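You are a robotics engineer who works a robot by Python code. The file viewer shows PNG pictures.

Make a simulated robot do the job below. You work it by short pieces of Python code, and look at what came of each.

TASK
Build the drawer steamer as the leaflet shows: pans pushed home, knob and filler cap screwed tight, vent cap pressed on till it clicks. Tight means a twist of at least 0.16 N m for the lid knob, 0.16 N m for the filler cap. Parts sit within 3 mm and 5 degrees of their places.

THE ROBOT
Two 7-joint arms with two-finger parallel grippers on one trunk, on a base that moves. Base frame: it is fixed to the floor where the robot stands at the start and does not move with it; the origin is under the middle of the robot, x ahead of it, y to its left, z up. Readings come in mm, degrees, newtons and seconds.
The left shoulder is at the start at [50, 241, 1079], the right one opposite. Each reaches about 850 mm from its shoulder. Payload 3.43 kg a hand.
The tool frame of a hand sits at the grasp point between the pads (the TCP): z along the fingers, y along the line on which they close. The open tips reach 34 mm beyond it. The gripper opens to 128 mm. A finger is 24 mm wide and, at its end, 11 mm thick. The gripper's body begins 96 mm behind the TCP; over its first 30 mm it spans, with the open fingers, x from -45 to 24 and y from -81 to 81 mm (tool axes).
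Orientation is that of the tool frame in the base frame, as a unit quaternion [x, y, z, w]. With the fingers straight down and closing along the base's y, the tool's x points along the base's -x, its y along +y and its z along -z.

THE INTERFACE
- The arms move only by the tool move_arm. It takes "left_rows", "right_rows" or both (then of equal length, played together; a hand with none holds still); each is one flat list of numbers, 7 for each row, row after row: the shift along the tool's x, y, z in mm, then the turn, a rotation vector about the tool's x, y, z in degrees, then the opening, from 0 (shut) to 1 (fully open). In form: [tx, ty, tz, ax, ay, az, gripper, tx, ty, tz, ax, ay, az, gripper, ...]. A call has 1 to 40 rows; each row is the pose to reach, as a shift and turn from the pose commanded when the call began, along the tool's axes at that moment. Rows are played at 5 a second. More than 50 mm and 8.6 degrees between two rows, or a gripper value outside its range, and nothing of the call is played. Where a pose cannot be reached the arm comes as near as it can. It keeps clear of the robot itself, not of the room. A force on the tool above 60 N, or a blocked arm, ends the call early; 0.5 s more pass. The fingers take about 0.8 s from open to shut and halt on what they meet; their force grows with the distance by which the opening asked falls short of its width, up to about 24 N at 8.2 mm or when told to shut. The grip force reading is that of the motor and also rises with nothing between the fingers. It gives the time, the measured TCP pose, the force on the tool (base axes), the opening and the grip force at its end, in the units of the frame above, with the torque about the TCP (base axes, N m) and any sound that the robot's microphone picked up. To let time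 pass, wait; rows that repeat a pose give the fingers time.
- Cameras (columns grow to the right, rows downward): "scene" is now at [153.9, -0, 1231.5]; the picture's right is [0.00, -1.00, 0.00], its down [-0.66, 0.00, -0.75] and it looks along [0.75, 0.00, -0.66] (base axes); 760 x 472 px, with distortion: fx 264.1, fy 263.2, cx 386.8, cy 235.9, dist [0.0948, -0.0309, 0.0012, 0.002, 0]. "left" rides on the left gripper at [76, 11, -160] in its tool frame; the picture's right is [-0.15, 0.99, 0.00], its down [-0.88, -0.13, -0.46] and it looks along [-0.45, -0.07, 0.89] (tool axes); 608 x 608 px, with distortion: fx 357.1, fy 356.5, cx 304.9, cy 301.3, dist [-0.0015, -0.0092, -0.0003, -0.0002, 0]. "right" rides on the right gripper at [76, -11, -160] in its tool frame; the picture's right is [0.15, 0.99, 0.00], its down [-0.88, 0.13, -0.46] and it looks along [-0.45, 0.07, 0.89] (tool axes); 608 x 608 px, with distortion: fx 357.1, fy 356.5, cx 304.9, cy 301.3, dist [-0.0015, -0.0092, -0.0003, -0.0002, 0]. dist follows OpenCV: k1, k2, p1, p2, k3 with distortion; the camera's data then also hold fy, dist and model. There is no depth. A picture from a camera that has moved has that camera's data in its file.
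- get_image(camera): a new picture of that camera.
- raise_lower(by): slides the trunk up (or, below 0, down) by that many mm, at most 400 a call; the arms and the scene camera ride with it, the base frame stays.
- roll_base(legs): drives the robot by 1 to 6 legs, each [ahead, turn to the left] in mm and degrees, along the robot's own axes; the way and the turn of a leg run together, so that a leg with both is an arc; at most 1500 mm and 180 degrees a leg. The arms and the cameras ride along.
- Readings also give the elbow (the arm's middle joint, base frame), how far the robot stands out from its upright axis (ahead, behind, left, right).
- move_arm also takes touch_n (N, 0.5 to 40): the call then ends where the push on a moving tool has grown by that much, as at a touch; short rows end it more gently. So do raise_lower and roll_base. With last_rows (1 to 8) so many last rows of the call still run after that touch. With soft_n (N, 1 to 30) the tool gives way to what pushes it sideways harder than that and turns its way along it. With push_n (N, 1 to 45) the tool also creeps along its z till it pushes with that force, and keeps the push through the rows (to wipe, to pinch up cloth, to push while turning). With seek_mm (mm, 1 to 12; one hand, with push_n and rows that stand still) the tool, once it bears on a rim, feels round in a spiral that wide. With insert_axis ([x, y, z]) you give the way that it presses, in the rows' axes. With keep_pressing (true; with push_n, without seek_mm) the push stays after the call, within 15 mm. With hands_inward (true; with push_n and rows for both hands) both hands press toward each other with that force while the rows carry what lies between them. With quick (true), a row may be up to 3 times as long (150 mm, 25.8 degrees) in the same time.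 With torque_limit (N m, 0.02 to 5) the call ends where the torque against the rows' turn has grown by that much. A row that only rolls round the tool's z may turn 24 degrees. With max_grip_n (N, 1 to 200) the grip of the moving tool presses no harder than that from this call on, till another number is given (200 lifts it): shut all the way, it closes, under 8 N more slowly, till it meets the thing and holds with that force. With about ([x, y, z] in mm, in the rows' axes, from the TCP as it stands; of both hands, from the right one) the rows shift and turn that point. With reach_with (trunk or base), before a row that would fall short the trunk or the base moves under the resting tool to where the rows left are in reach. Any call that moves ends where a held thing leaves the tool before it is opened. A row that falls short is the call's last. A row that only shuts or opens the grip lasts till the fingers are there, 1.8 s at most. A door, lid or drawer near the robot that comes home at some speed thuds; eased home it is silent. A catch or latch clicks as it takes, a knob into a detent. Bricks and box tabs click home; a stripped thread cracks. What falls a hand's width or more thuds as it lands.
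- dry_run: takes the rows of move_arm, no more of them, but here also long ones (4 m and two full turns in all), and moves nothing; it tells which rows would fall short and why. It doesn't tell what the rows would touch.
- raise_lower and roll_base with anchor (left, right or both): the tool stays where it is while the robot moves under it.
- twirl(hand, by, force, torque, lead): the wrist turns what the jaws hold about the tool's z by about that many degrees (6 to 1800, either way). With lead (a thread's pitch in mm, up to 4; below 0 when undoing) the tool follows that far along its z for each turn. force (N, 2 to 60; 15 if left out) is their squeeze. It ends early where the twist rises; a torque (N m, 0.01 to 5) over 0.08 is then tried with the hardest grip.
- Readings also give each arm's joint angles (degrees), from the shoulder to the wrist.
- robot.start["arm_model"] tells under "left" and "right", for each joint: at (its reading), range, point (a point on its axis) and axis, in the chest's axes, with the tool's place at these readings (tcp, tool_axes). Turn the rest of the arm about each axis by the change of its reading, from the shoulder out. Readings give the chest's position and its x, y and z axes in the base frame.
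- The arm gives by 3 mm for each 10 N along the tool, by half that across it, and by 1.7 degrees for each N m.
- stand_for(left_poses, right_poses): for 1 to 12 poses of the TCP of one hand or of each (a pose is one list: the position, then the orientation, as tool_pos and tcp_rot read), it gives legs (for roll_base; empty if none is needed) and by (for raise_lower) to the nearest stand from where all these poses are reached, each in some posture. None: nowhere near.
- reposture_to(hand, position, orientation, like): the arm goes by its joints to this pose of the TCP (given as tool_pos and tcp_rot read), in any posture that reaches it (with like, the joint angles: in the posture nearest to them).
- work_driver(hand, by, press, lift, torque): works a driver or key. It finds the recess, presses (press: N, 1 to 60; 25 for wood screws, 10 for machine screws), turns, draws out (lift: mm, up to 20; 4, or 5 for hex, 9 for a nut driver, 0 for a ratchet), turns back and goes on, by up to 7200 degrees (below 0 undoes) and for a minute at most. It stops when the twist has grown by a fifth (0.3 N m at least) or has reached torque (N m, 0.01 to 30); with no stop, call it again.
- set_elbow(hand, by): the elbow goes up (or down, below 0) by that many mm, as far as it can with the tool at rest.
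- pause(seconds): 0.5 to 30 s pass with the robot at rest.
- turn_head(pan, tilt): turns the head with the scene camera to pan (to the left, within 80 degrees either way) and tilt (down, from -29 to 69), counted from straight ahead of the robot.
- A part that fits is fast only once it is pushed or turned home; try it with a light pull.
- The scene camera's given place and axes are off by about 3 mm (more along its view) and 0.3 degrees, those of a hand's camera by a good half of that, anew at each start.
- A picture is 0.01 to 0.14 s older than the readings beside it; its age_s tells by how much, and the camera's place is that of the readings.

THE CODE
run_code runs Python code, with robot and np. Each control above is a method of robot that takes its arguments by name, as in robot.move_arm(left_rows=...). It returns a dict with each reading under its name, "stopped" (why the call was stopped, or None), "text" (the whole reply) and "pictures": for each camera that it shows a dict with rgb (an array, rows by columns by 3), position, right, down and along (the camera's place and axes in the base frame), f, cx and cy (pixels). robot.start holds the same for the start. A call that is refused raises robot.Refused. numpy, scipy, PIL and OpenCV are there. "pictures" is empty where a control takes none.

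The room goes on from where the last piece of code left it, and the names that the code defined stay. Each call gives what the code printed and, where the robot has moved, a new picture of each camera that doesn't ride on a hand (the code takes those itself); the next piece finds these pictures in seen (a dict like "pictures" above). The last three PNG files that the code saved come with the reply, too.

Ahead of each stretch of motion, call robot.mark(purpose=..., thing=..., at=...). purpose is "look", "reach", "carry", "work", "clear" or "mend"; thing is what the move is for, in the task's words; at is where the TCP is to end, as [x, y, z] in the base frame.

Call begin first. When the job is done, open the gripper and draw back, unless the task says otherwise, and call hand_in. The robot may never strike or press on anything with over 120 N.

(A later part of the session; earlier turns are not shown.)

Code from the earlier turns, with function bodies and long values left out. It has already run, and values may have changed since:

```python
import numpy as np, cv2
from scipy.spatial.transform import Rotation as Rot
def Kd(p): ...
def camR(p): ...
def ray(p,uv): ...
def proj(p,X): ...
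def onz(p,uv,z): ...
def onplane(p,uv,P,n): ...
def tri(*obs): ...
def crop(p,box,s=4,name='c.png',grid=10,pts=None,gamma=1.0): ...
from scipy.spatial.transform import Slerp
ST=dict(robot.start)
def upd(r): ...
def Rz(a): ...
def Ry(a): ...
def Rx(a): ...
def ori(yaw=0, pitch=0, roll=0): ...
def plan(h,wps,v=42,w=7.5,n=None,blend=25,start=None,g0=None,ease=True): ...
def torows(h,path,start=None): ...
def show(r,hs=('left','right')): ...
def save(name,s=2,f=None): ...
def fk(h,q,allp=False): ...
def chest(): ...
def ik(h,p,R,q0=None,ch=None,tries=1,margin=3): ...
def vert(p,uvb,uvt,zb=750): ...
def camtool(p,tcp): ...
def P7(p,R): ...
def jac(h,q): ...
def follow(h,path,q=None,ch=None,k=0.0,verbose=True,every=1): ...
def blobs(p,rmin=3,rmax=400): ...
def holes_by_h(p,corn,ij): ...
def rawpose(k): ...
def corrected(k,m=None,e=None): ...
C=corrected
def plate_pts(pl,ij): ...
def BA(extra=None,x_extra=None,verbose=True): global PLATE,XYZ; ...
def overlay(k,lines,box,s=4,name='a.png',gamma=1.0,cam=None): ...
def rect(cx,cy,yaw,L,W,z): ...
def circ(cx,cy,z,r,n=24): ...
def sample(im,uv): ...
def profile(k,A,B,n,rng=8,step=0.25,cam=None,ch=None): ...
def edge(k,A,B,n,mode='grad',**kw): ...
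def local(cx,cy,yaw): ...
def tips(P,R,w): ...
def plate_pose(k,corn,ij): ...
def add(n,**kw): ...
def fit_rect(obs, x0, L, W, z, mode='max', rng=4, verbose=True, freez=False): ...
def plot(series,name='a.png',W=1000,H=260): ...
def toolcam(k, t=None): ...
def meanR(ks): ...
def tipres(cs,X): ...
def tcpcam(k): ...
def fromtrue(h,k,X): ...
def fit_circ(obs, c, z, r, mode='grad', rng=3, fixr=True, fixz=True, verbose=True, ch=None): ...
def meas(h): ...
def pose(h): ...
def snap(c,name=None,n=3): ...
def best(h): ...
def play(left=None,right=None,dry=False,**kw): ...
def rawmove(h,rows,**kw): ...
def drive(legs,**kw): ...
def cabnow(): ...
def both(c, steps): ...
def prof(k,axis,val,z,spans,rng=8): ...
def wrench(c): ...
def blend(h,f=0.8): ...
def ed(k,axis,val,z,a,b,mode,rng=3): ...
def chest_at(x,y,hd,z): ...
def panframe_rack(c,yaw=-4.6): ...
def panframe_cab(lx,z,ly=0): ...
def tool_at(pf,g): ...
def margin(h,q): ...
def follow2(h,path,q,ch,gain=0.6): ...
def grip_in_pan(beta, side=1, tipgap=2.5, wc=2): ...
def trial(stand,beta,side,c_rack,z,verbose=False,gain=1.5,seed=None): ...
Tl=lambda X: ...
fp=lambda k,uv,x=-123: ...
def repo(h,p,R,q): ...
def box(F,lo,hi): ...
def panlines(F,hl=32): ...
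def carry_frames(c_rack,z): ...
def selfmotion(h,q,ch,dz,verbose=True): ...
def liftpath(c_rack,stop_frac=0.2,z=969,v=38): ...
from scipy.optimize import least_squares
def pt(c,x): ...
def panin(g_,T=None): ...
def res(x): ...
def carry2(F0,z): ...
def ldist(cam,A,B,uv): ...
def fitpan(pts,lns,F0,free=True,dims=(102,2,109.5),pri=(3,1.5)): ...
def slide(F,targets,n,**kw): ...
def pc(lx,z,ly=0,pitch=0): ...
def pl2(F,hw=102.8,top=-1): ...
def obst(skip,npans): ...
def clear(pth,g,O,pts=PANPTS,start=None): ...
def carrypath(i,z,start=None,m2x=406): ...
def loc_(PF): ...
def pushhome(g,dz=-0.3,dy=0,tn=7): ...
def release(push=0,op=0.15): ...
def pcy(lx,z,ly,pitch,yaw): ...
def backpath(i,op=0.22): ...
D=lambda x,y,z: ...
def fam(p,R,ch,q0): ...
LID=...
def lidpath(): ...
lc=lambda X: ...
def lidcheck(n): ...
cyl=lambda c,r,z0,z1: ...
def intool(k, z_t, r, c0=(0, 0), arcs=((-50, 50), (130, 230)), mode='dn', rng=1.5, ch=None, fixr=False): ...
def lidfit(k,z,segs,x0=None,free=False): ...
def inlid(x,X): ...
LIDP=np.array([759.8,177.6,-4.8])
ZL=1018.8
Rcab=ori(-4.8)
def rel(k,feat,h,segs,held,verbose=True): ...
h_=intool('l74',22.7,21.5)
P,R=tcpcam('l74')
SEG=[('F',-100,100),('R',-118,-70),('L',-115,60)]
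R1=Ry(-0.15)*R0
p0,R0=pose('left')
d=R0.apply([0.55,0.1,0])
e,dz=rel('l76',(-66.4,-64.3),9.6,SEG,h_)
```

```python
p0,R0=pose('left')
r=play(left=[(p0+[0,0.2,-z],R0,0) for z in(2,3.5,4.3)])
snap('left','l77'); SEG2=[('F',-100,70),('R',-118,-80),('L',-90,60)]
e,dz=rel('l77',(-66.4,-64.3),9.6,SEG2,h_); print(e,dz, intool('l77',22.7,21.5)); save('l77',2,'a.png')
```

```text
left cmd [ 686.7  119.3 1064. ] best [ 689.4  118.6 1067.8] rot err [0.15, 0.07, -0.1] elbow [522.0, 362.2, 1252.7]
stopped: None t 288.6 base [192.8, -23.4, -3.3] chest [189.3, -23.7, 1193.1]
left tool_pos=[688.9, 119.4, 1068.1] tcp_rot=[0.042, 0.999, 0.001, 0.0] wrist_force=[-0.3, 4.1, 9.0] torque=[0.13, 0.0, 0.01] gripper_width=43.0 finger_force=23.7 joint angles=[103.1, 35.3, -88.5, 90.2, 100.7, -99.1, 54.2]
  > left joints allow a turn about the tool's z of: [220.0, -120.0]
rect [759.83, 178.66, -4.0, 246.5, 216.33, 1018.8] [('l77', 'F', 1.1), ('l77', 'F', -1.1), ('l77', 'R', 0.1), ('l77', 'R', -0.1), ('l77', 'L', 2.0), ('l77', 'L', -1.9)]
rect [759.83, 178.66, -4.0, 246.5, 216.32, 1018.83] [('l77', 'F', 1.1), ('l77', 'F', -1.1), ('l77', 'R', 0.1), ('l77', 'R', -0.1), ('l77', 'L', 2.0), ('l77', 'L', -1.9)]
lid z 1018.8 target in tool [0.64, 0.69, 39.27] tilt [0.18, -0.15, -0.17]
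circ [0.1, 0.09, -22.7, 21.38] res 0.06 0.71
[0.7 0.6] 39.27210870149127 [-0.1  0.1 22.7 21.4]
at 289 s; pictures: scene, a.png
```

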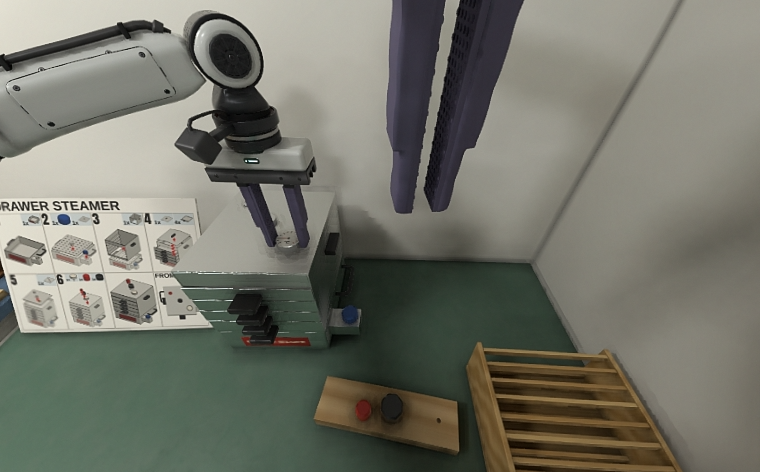

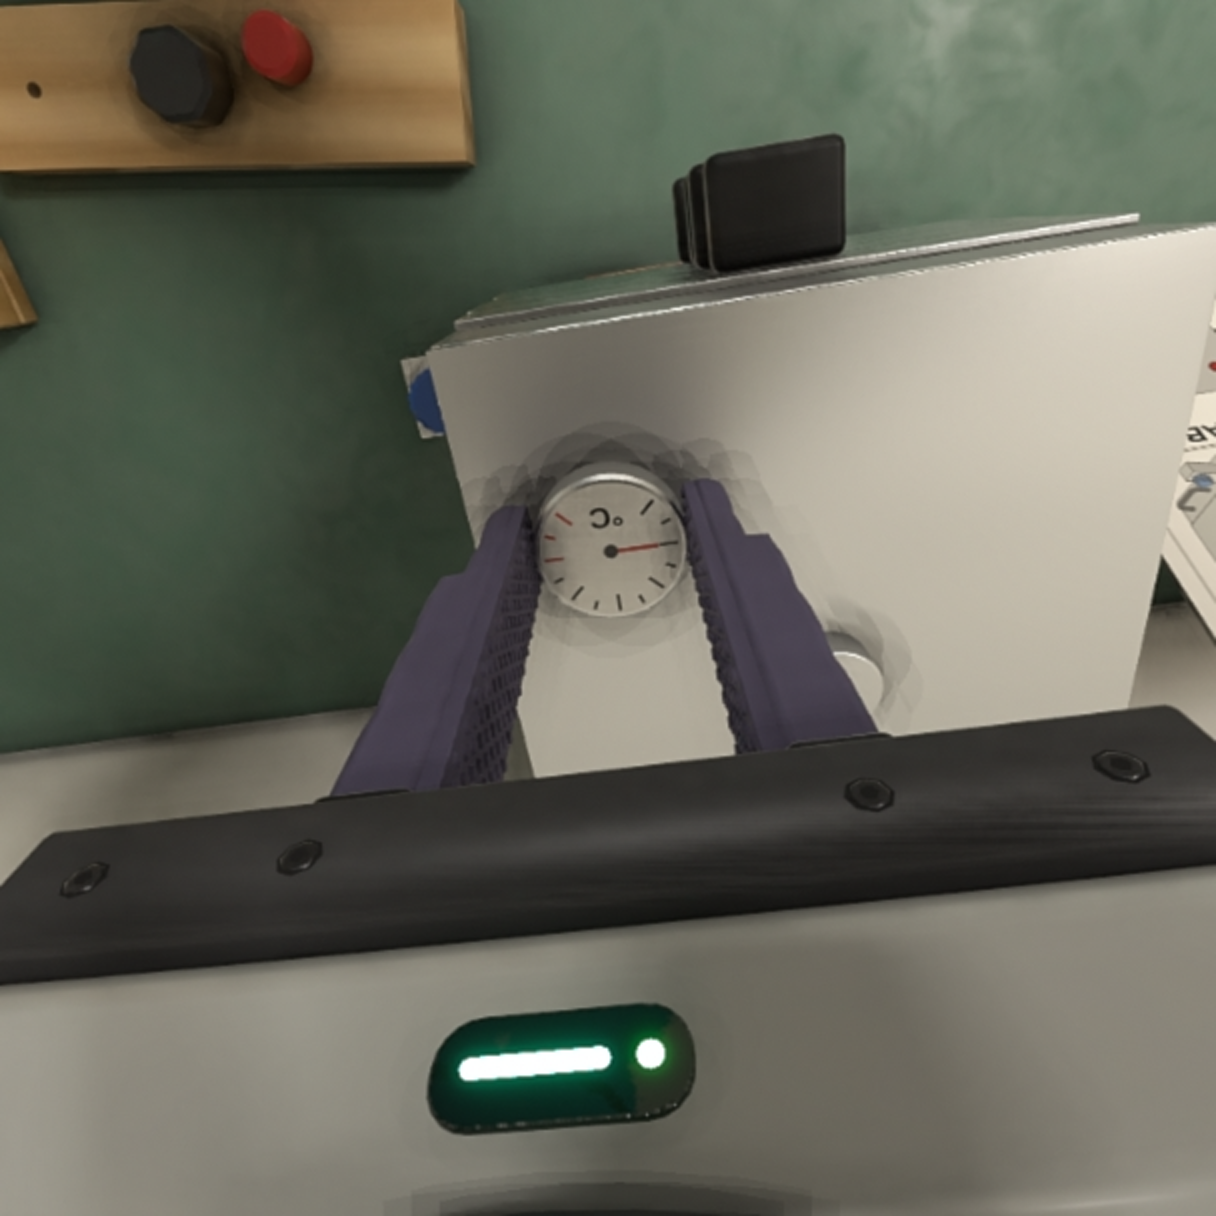

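```python
c=local(*LID[:3])(-66.4,-64.3,0)
LL=[circ(c[0],c[1],769.2,9.3,48),circ(c[0],c[1],779.2,9.3,48)]
overlay('l19',LL,(550,40,608,100),16,'a.png')
c2=np.array([687.58,118.36]); overlay('l69',[circ(*c2,1018.8,9.3,48),circ(*c2,1028.8,9.3,48)],(130,135,190,195),14,'b.png')
overlay('s74',[circ(688.4,119,1018.8,9.3,48),circ(688.4,119,1028.8,9.3,48)],(275,232,305,260),28,'c.png')
```

```text
at 289 s; pictures: a.png, b.png, c.png
```

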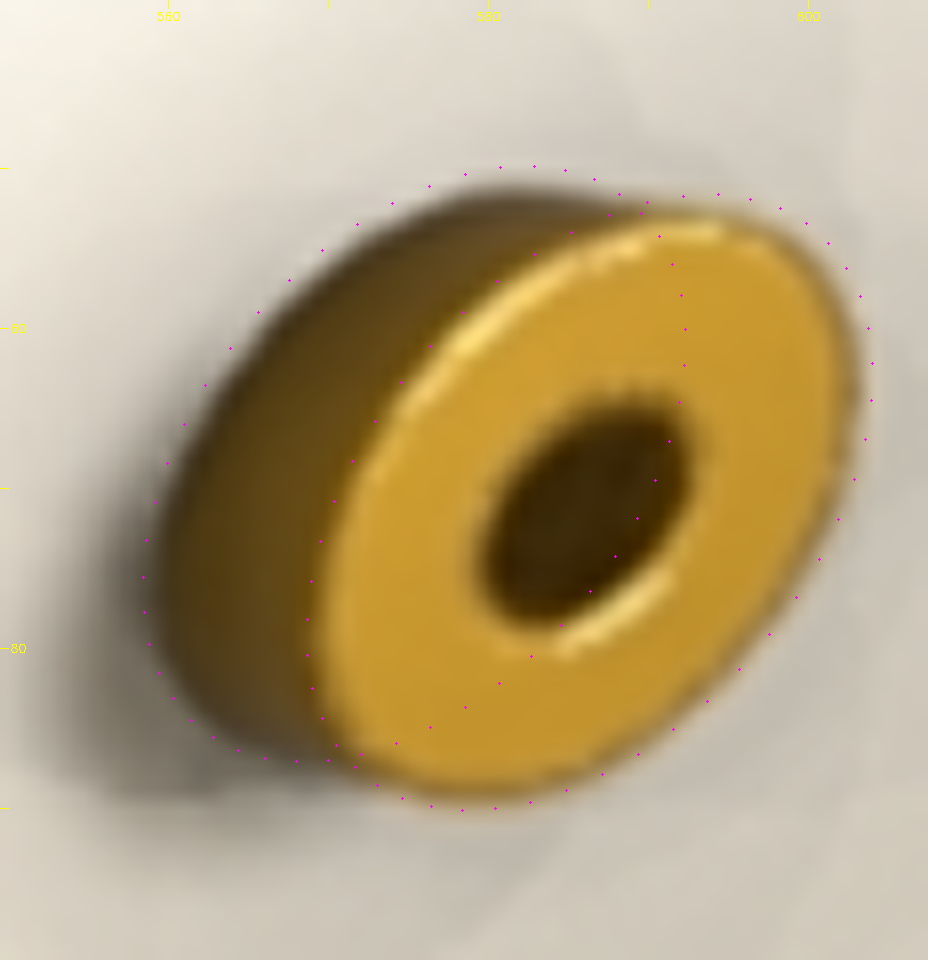

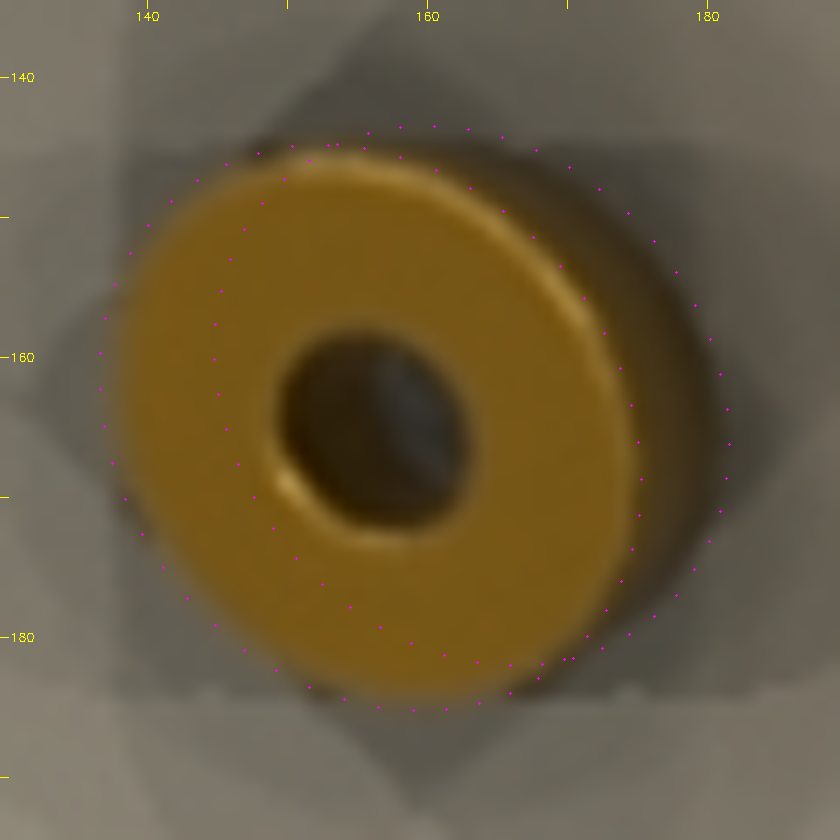

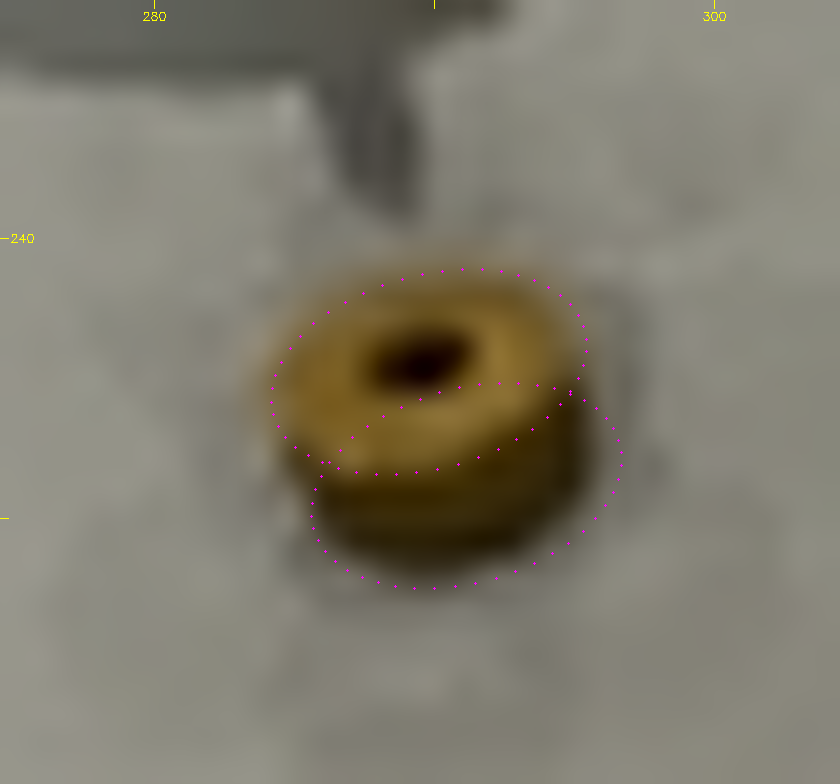

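```python
def zat(k,uv,xy):
    o,v=ray(C(k),uv); t=((np.array(xy)-o[:2])@v[:2])/(v[:2]@v[:2]); return round(float(o[2]+t*v[2]),1)
print('l46',zat('l46',(404.5,85.8),(440,-154)),zat('l46',(426.3,82.8),(440,-154)),'l57',zat('l57',(351.8,91.5),(440,-154)),zat('l57',(374.5,88.5),(440,-154)))
print(tri((C('l39'),(488,234.5)),(C('l74'),(235.5,8.5)),(C('r61'),(383,165))), tri((C('l74'),(42.3,51.5)),(C('l77'),(17,44.7)),(C('s74'),(438.7,420.7))))
crop('l57',(335,80,385,160),14,'a.png',gamma=0.7); crop('l39',(405,70,465,150),14,'b.png',gamma=0.7); crop('l51',(360,70,420,160),12,'c.png',gamma=0.7)
```

```text
l46 792.7 764.3 l57 791.9 761.9
(array([495.5,  88.5, 792. ]), [1.3, 1.7, 0.6]) (array([ 480.6, -132.2,  788. ]), [0.7, 0.5, 0.2])
at 289 s; pictures: a.png, b.png, c.png
```

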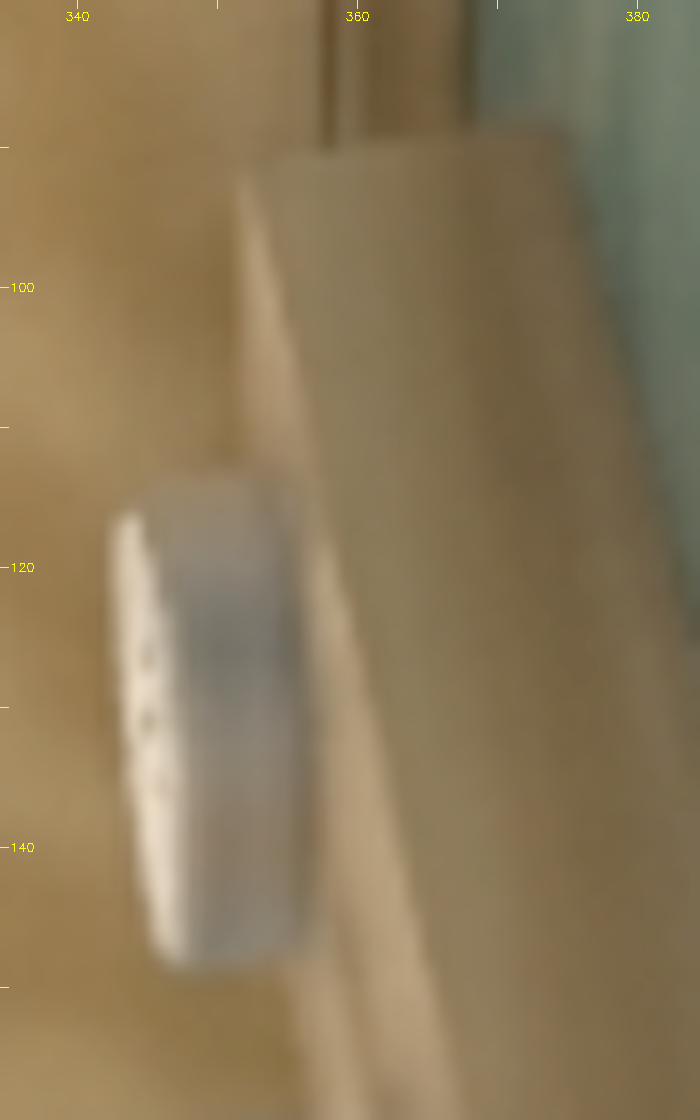

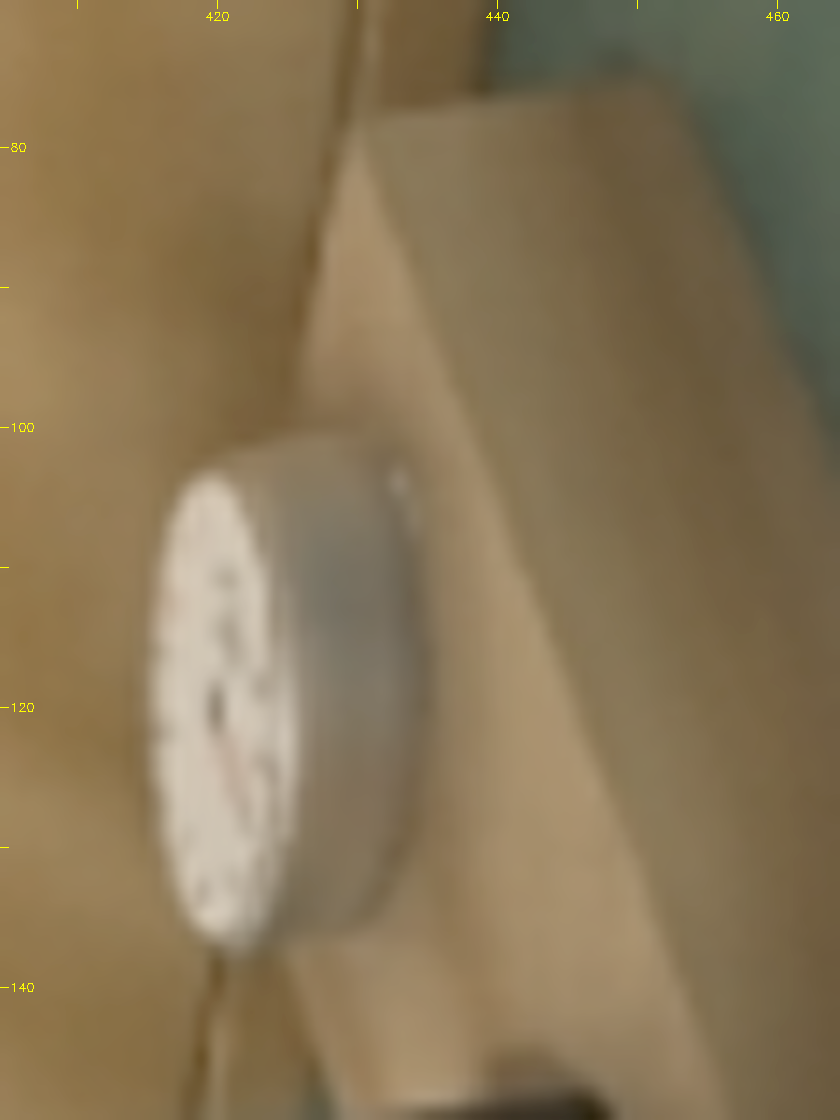

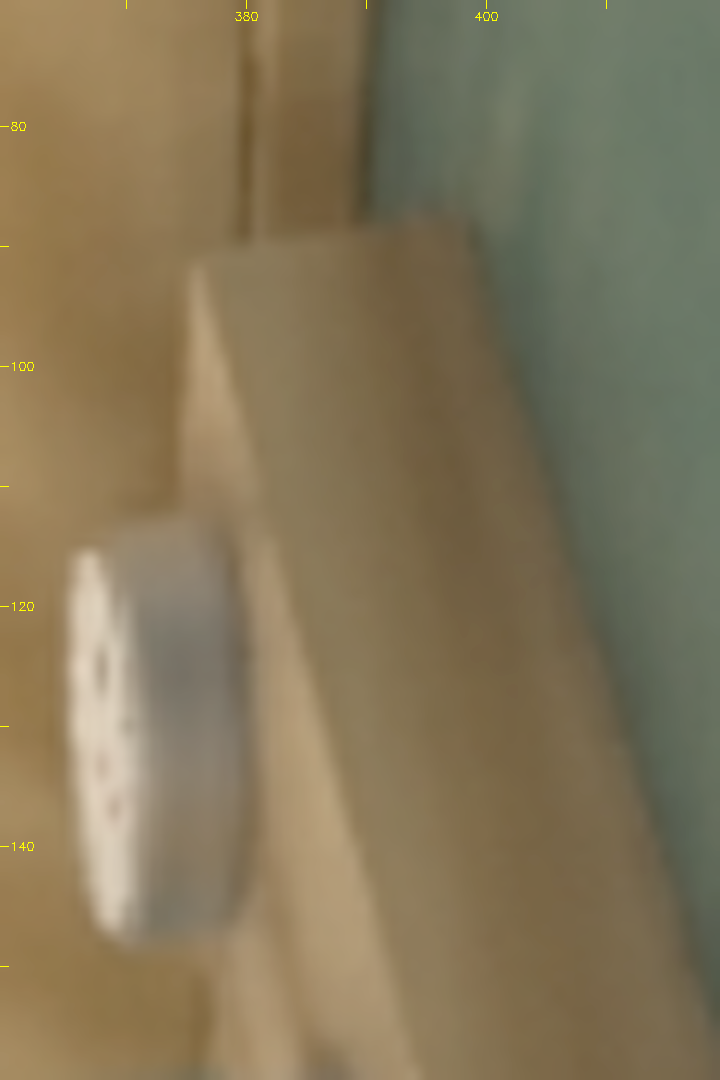

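```python
vc=onz(C('l70'),(513.7,202),813.5); kn=onz(C('l70'),(433,230.3),815.3); print(vc,kn)
robot.mark(purpose='clear',thing='gauge',at=[680,119,1110])
p0,R0=pose('left'); play(left=[(p0+[0,0,2.5],R0,0.44)]); blend('left',0.7); p0,R0=pose('left')
Rv=ori(-70); sl=Slerp([0,1],Rot.concatenate([R0,Rv]))
pth=plan('left',[(p0+[0,0,40],R0,0.44),([560,150,1090],sl(0.25),0.4),([512,80,925],sl(0.8),0.32),([vc[0],vc[1],872],Rv,0.3)],v=42,blend=15)
r=play(left=pth,dry=True)
if 'every row is in reach' in r['text']:
    robot.mark(purpose='reach',thing='vent cap',at=[vc[0],vc[1],832]); play(left=pth)
snap('left','l78'); snap('scene','s78'); save('l78',2,'a.png'); crop('s78',(200,175,350,295),7,'b.png')
```

```text
[499.8   1.9 813.5] [498.9 -49.4 815.3]
left cmd [ 686.7  119.3 1066.5] best [ 689.1  118.2 1065.7] rot err [0.2, 0.07, -0.07] elbow [522.4, 362.4, 1252.3]
stopped: None t 289.7 base [192.8, -23.5, -3.4] chest [191.7, -23.0, 1193.3]
left tool_pos=[688.6, 119.2, 1064.9] tcp_rot=[0.042, 0.999, 0.001, 0.0] wrist_force=[-0.6, -0.9, 0.3] torque=[0.01, 0.02, 0.0] gripper_width=56.5 finger_force=0.0 joint angles=[102.9, 35.4, -88.6, 90.5, 100.6, -98.9, 54.5]
  > left joints allow a turn about the tool's z of: [220.0, -120.0]
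13 rows: every row is in reach
left cmd [499.8   1.9 872. ] best [498.6   4.4 873.8] rot err [-0.33, 0.14, -0.43] elbow [552.0, 298.6, 1153.8]
stopped: None t 292.8 base [192.8, -23.5, -3.3] chest [191.8, -23.0, 1193.1]
left tool_pos=[499.2, 3.7, 873.6] tcp_rot=[0.577, 0.817, -0.004, 0.0] wrist_force=[0.4, 0.5, -0.2] torque=[-0.03, 0.0, -0.04] gripper_width=38.9 finger_force=0.0 joint angles=[82.8, 22.5, -100.1, 121.4, 77.7, -82.2, 33.2]
  > left joints allow a turn about the tool's z of: [200.0, -140.0]
at 293 s; pictures: scene, a.png, b.png
```

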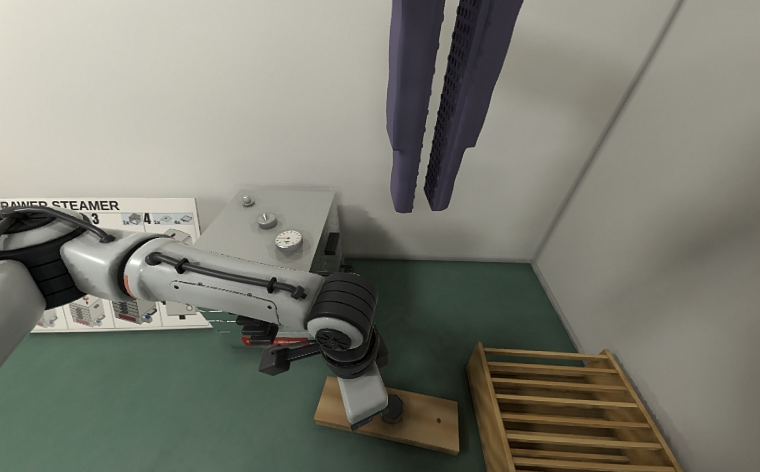

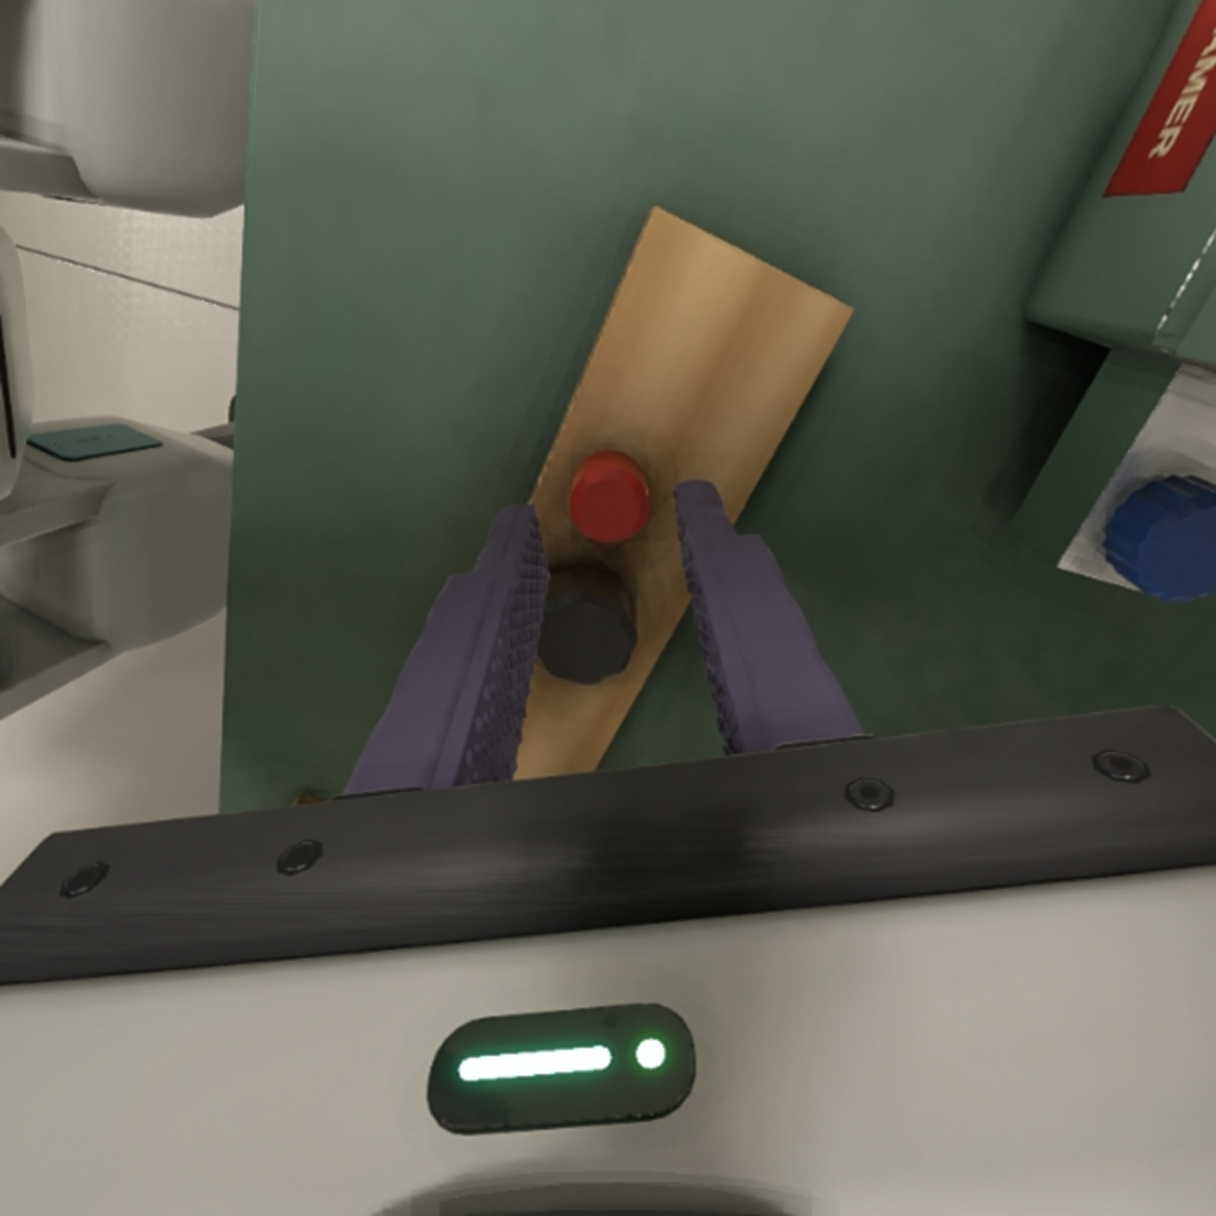

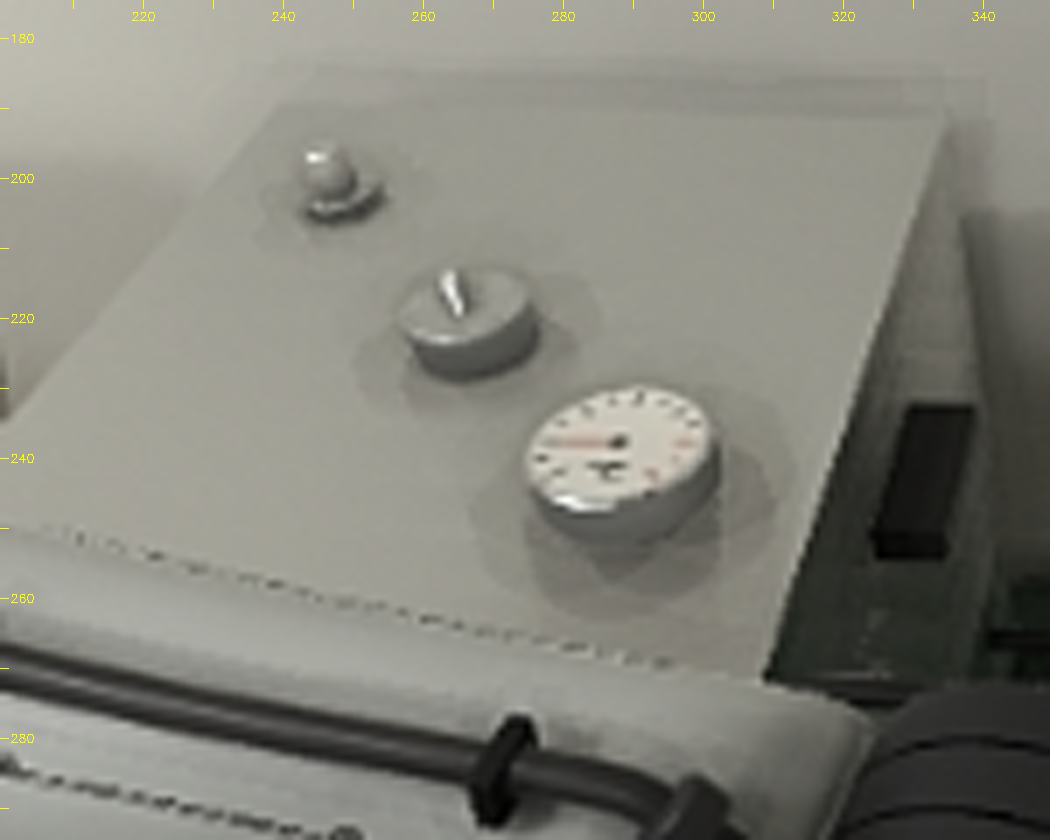

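```python
x65=np.array([761.29,178.27,-4.54]); z65=1037.82
def nres(p):
    cx,cy,rf,hf,rp,hp,rt=p; r=[]
    def d(k,x,z0,uv,h,rad): X=onz(C(k),uv,z0+h); return np.linalg.norm(Rz(-x[2]).apply(X-[x[0],x[1],0])[:2]-[cx,cy])-rad
    for uv in[(405,335.3),(410,331.7),(418.5,329.8),(426,332),(432,337)]: r.append(d('l65',x65,z65,uv,0,rf))
    for uv in[(407,339.5),(412,336.2),(419.5,335),(427,336.8),(432.5,341.5),(435.3,347.5)]: r.append(d('l65',x65,z65,uv,hf-.3,rf-.3))
    for uv in[(411,346.5),(414,342.8),(419.5,341.3),(424,343)]: r.append(d('l65',x65,z65,uv,hf,rp))
    for uv in[(417,362.5),(420,357.8),(425,356),(430,358.3),(432,361.5),(429,366.5),(423,368.5)]: r.append(d('l65',x65,z65,uv,hp,rt))
    return r
s=least_squares(nres,[66.4,64.3,12,4,6,18,5]); print(s.x.round(2),np.round(s.fun,1)); NP=s.x
def nip(x,z0): c=local(*x[:3])(NP[0],NP[1],0); return [circ(c[0],c[1],z0,NP[2]),circ(c[0],c[1],z0+NP[3],NP[2]),circ(c[0],c[1],z0+NP[3],NP[4]),circ(c[0],c[1],z0+NP[5],NP[6])]
overlay('l65',nip(x65,z65),(395,315,450,380),14,'a.png'); overlay('s78',nip(LIDP,ZL)+[circ(*LIDP[:2],ZL,16),circ(*LIDP[:2],ZL+14,16)],(235,185,285,235),18,'b.png')
VC=fit_circ([('l78',0,350)],vc,811.3,12.3,mode='grad',rng=1.5,fixr=False,ch=0)
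overlay('l78',[circ(*VC[:2],811.3,VC[3]),circ(*VC[:2],790,VC[3])],(270,210,340,285),12,'c.png')
```

```text
[66.7 64.2 11.1  5.5  5.8 19.4  4.6] [-0.3  0.1  0.3 -0.   0.3  0.1  0.3 -0.1 -0.4 -0.5  0.3 -0.5  0.2  0.3 -0.  -0.1  0.1  0.2 -0.4  0.   0.   0.1]
circ [498.97, 2.27, 811.3, 12.56] res 0.33 2.54
at 293 s; pictures: a.png, b.png, c.png
```

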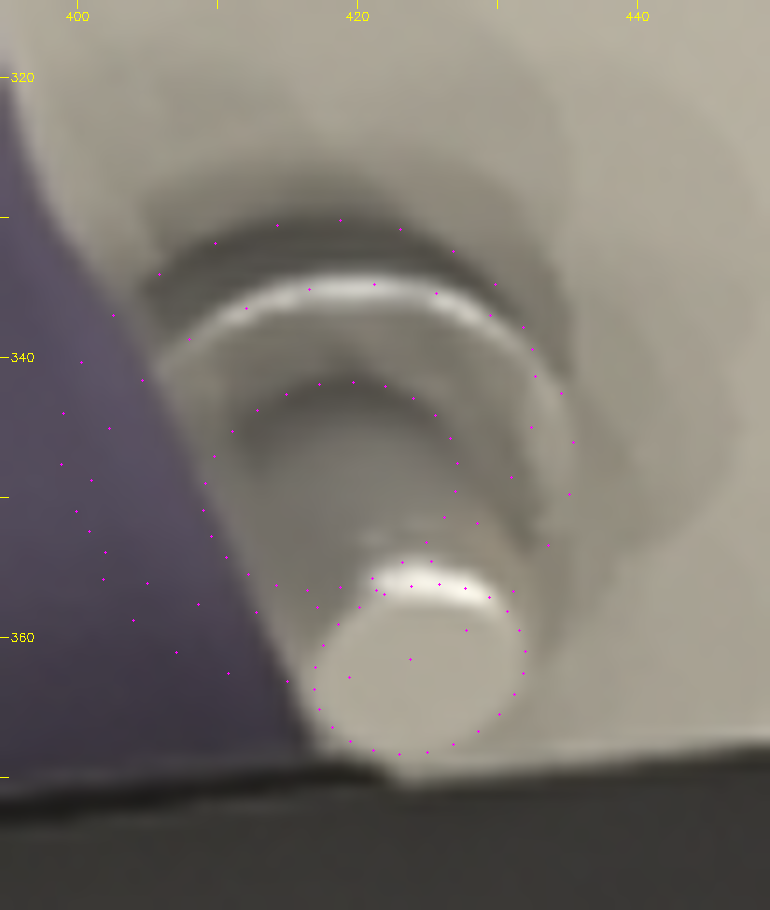

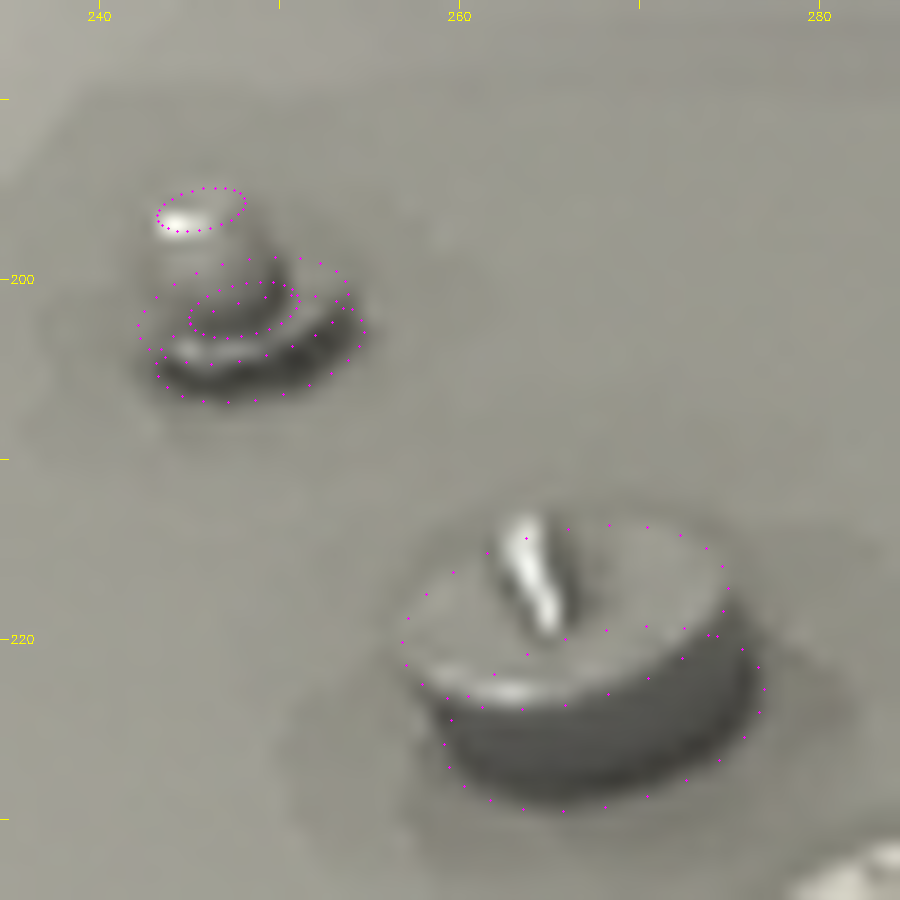

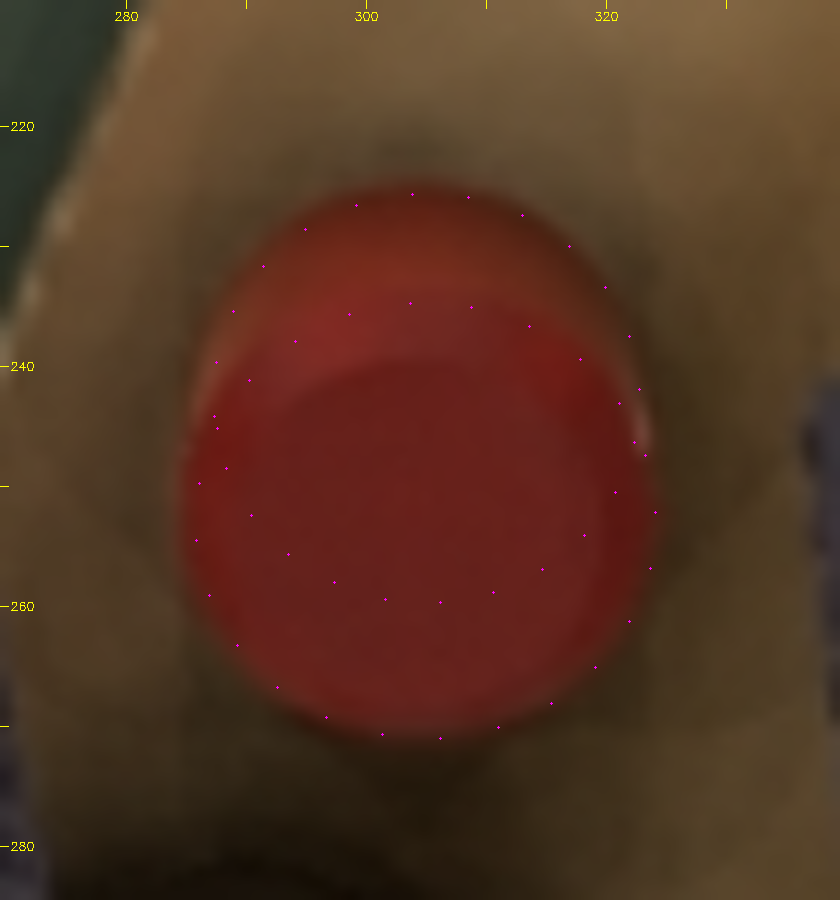

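```python
def redcam(cam):
    q=dict(cam); im=cam['rgb'].astype(np.float32); v=(im[...,0]-im[...,1])/(im[...,0]+im[...,1]+10); q['rgb']=np.repeat((v*255)[...,None],3,2); return q
def capfit(cam,c,ztop,a0):
    # a0: azimuth from the cap toward the camera
    q=redcam(cam); t=fit_circ([(q,a0+90,a0+270)],c,ztop,13,mode='dn',rng=1.5,fixr=False); b=fit_circ([(q,a0-60,a0+60)],t,ztop-21,t[3],mode='dn',rng=1.5,fixr=True); return t,b
t,b=capfit(C('l78'),(498.9,2.7),811.2,110)
gv=np.array([(t[0]+b[0])/2,(t[1]+b[1])/2,829.5]); blend('left',0.7)
pth=plan('left',[(gv+[0,0,24],Rv,0.29),(gv,Rv,0.28)],v=16); r=play(left=pth,dry=True)
if 'every row is in reach' in r['text']: play(left=pth)
snap('left','l79'); t,b=capfit(C('l79'),gv,811.2,110); P,R=tcpcam('l79'); print(R.inv().apply(t[:3]-P),R.inv().apply(b[:3]-P))
overlay('l79',[circ(*t[:3],t[3]),circ(*b[:3],b[3])],(230,200,380,350),6,'c.png')
```

```text
circ [498.71, 1.82, 811.2, 12.9] res 0.12 0.44
circ [498.38, 2.42, 790.2, 12.9] res 0.07 0.63
5 rows: every row is in reach
left cmd [498.5   2.1 829.5] best [497.9   1.9 828.7] rot err [0.35, 0.32, 0.26] elbow [549.5, 289.9, 1127.6]
stopped: None t 294.3 base [192.8, -23.5, -3.3] chest [191.8, -23.1, 1193.1]
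left tool_pos=[498.1, 0.9, 829.7] tcp_rot=[0.571, 0.821, 0.0, -0.005] wrist_force=[-0.3, -0.6, 0.0] torque=[0.01, -0.01, -0.01] gripper_width=35.8 finger_force=0.1 joint angles=[78.1, 20.8, -104.1, 117.5, 71.9, -79.5, 33.3]
  > left joints allow a turn about the tool's z of: [210.0, -160.0]
circ [498.29, 2.15, 811.2, 12.84] res 0.1 0.43
circ [498.14, 2.89, 790.2, 12.84] res 0.15 0.71
[-0.4  0.4 17. ] [ 0.2  0.5 38. ]
at 294 s; pictures: scene, c.png
```

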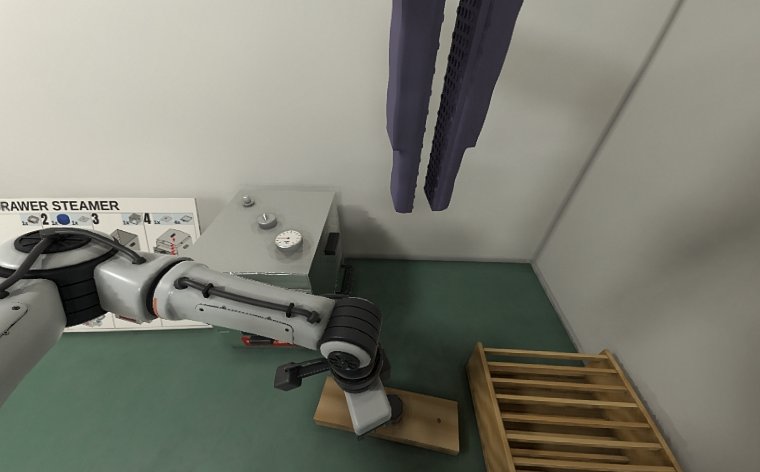

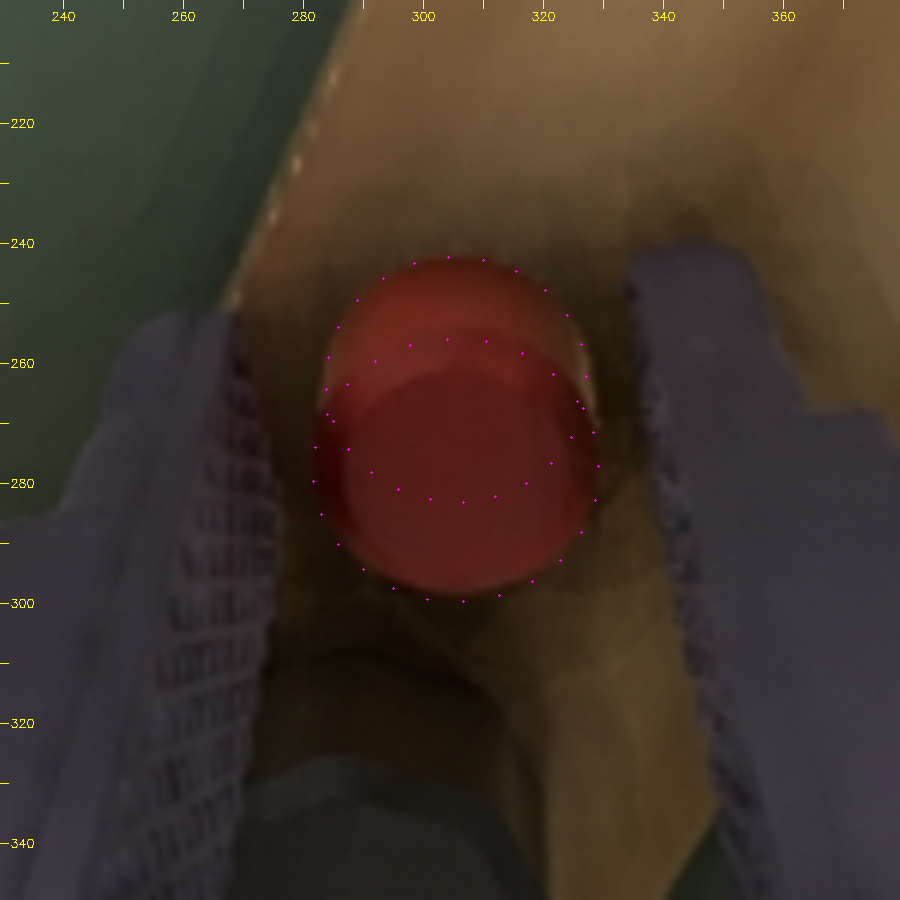

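```python
blend('left',0.5); p0,R0=pose('left'); play(left=[(p0,R0,0)])
def capintool(k,zb=38.5,H=21):
    cam=toolcam(k); Rf=np.diag([-1,1,-1.]); q=dict(cam); q['position']=Rf@cam['position']
    for a in('right','down','along'): q[a]=Rf@cam[a]
    q=redcam(q); t=fit_circ([(q,-55,55)],(0,0),-(zb-H),12.9,mode='dn',rng=1.5,verbose=False); b=fit_circ([(q,120,230)],(0,0),-zb,12.9,mode='dn',rng=1.5,verbose=False)
    print('cap top',(t[:2]*[-1,1]).round(2).tolist(),'bottom',(b[:2]*[-1,1]).round(2).tolist()); return (t[:2]+b[:2])/2*[-1,1]
snap('left','l80'); capintool('l80')
npl=local(*LIDP)(66.5,64.2,ZL+19.4); sl=Slerp([0,1],Rot.concatenate([R0,Rcab]))
pth=plan('left',[(p0+[0,0,45],R0,0),([512,85,930],sl(0.2),0),([565,165,1108],sl(0.7),0),([770,222,1101],Rcab,0),(npl+[0,0,51],Rcab,0)],v=42,blend=20)
r=play(left=pth,dry=True)
o=follow2('left',pth,ST['left_joint angles'],chest()); print(o[-1][0].round(),np.min([margin('left',a[0]) for a in o],0).round())
if 'every row is in reach' in r['text'] and 24<ST['left_gripper_width']<27:
    robot.mark(purpose='carry',thing='vent cap',at=(npl+[0,0,24]).tolist()); play(left=pth)
    snap('left','l81'); snap('scene','s81'); snap('right','r81'); capintool('l81')
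    save('l81',2,'a.png'); crop('s81',(215,165,290,235),13,'b.png')
```

```text
left cmd [498.2   2.  829.1] best [496.9   1.9 829.9] rot err [0.06, -0.12, 0.04] elbow [550.6, 291.3, 1125.3]
stopped: None t 295.1 base [192.8, -23.5, -3.3] chest [191.8, -23.1, 1193.1]
left tool_pos=[497.7, 1.4, 829.8] tcp_rot=[0.573, 0.82, 0.001, -0.002] wrist_force=[0.0, -0.1, -0.9] torque=[0.01, -0.02, -0.02] gripper_width=25.3 finger_force=23.8 joint angles=[78.2, 20.9, -104.2, 117.9, 71.5, -79.5, 33.6]
  > left joints allow a turn about the tool's z of: [210.0, -160.0]
cap top [-1.18, 0.34] bottom [-0.96, -0.41]
17 rows: every row is in reach
[ 108.   23. -105.   37.  106.  -98.   12.] [ 57.  44.  42.  13.  52.  13. 125.]
left cmd [ 831.4  236.  1089.2] best [ 834.   238.6 1088.8] rot err [-0.12, -0.04, -0.02] elbow [543.6, 296.3, 1256.5]
stopped: None t 299.0 base [192.8, -23.4, -3.3] chest [190.3, -23.2, 1191.7]
left tool_pos=[834.7, 238.5, 1088.8] tcp_rot=[0.042, 0.999, -0.002, 0.0] wrist_force=[-0.4, -0.1, 0.2] torque=[0.05, -0.01, -0.01] gripper_width=25.3 finger_force=24.6 joint angles=[102.9, 22.4, -89.5, 34.3, 92.5, -102.8, 10.7]
  > left joints allow a turn about the tool's z of: [180.0, -160.0]
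cap top [-0.48, -0.05] bottom [-1.01, -0.02]
at 299 s; pictures: scene, a.png, b.png
```

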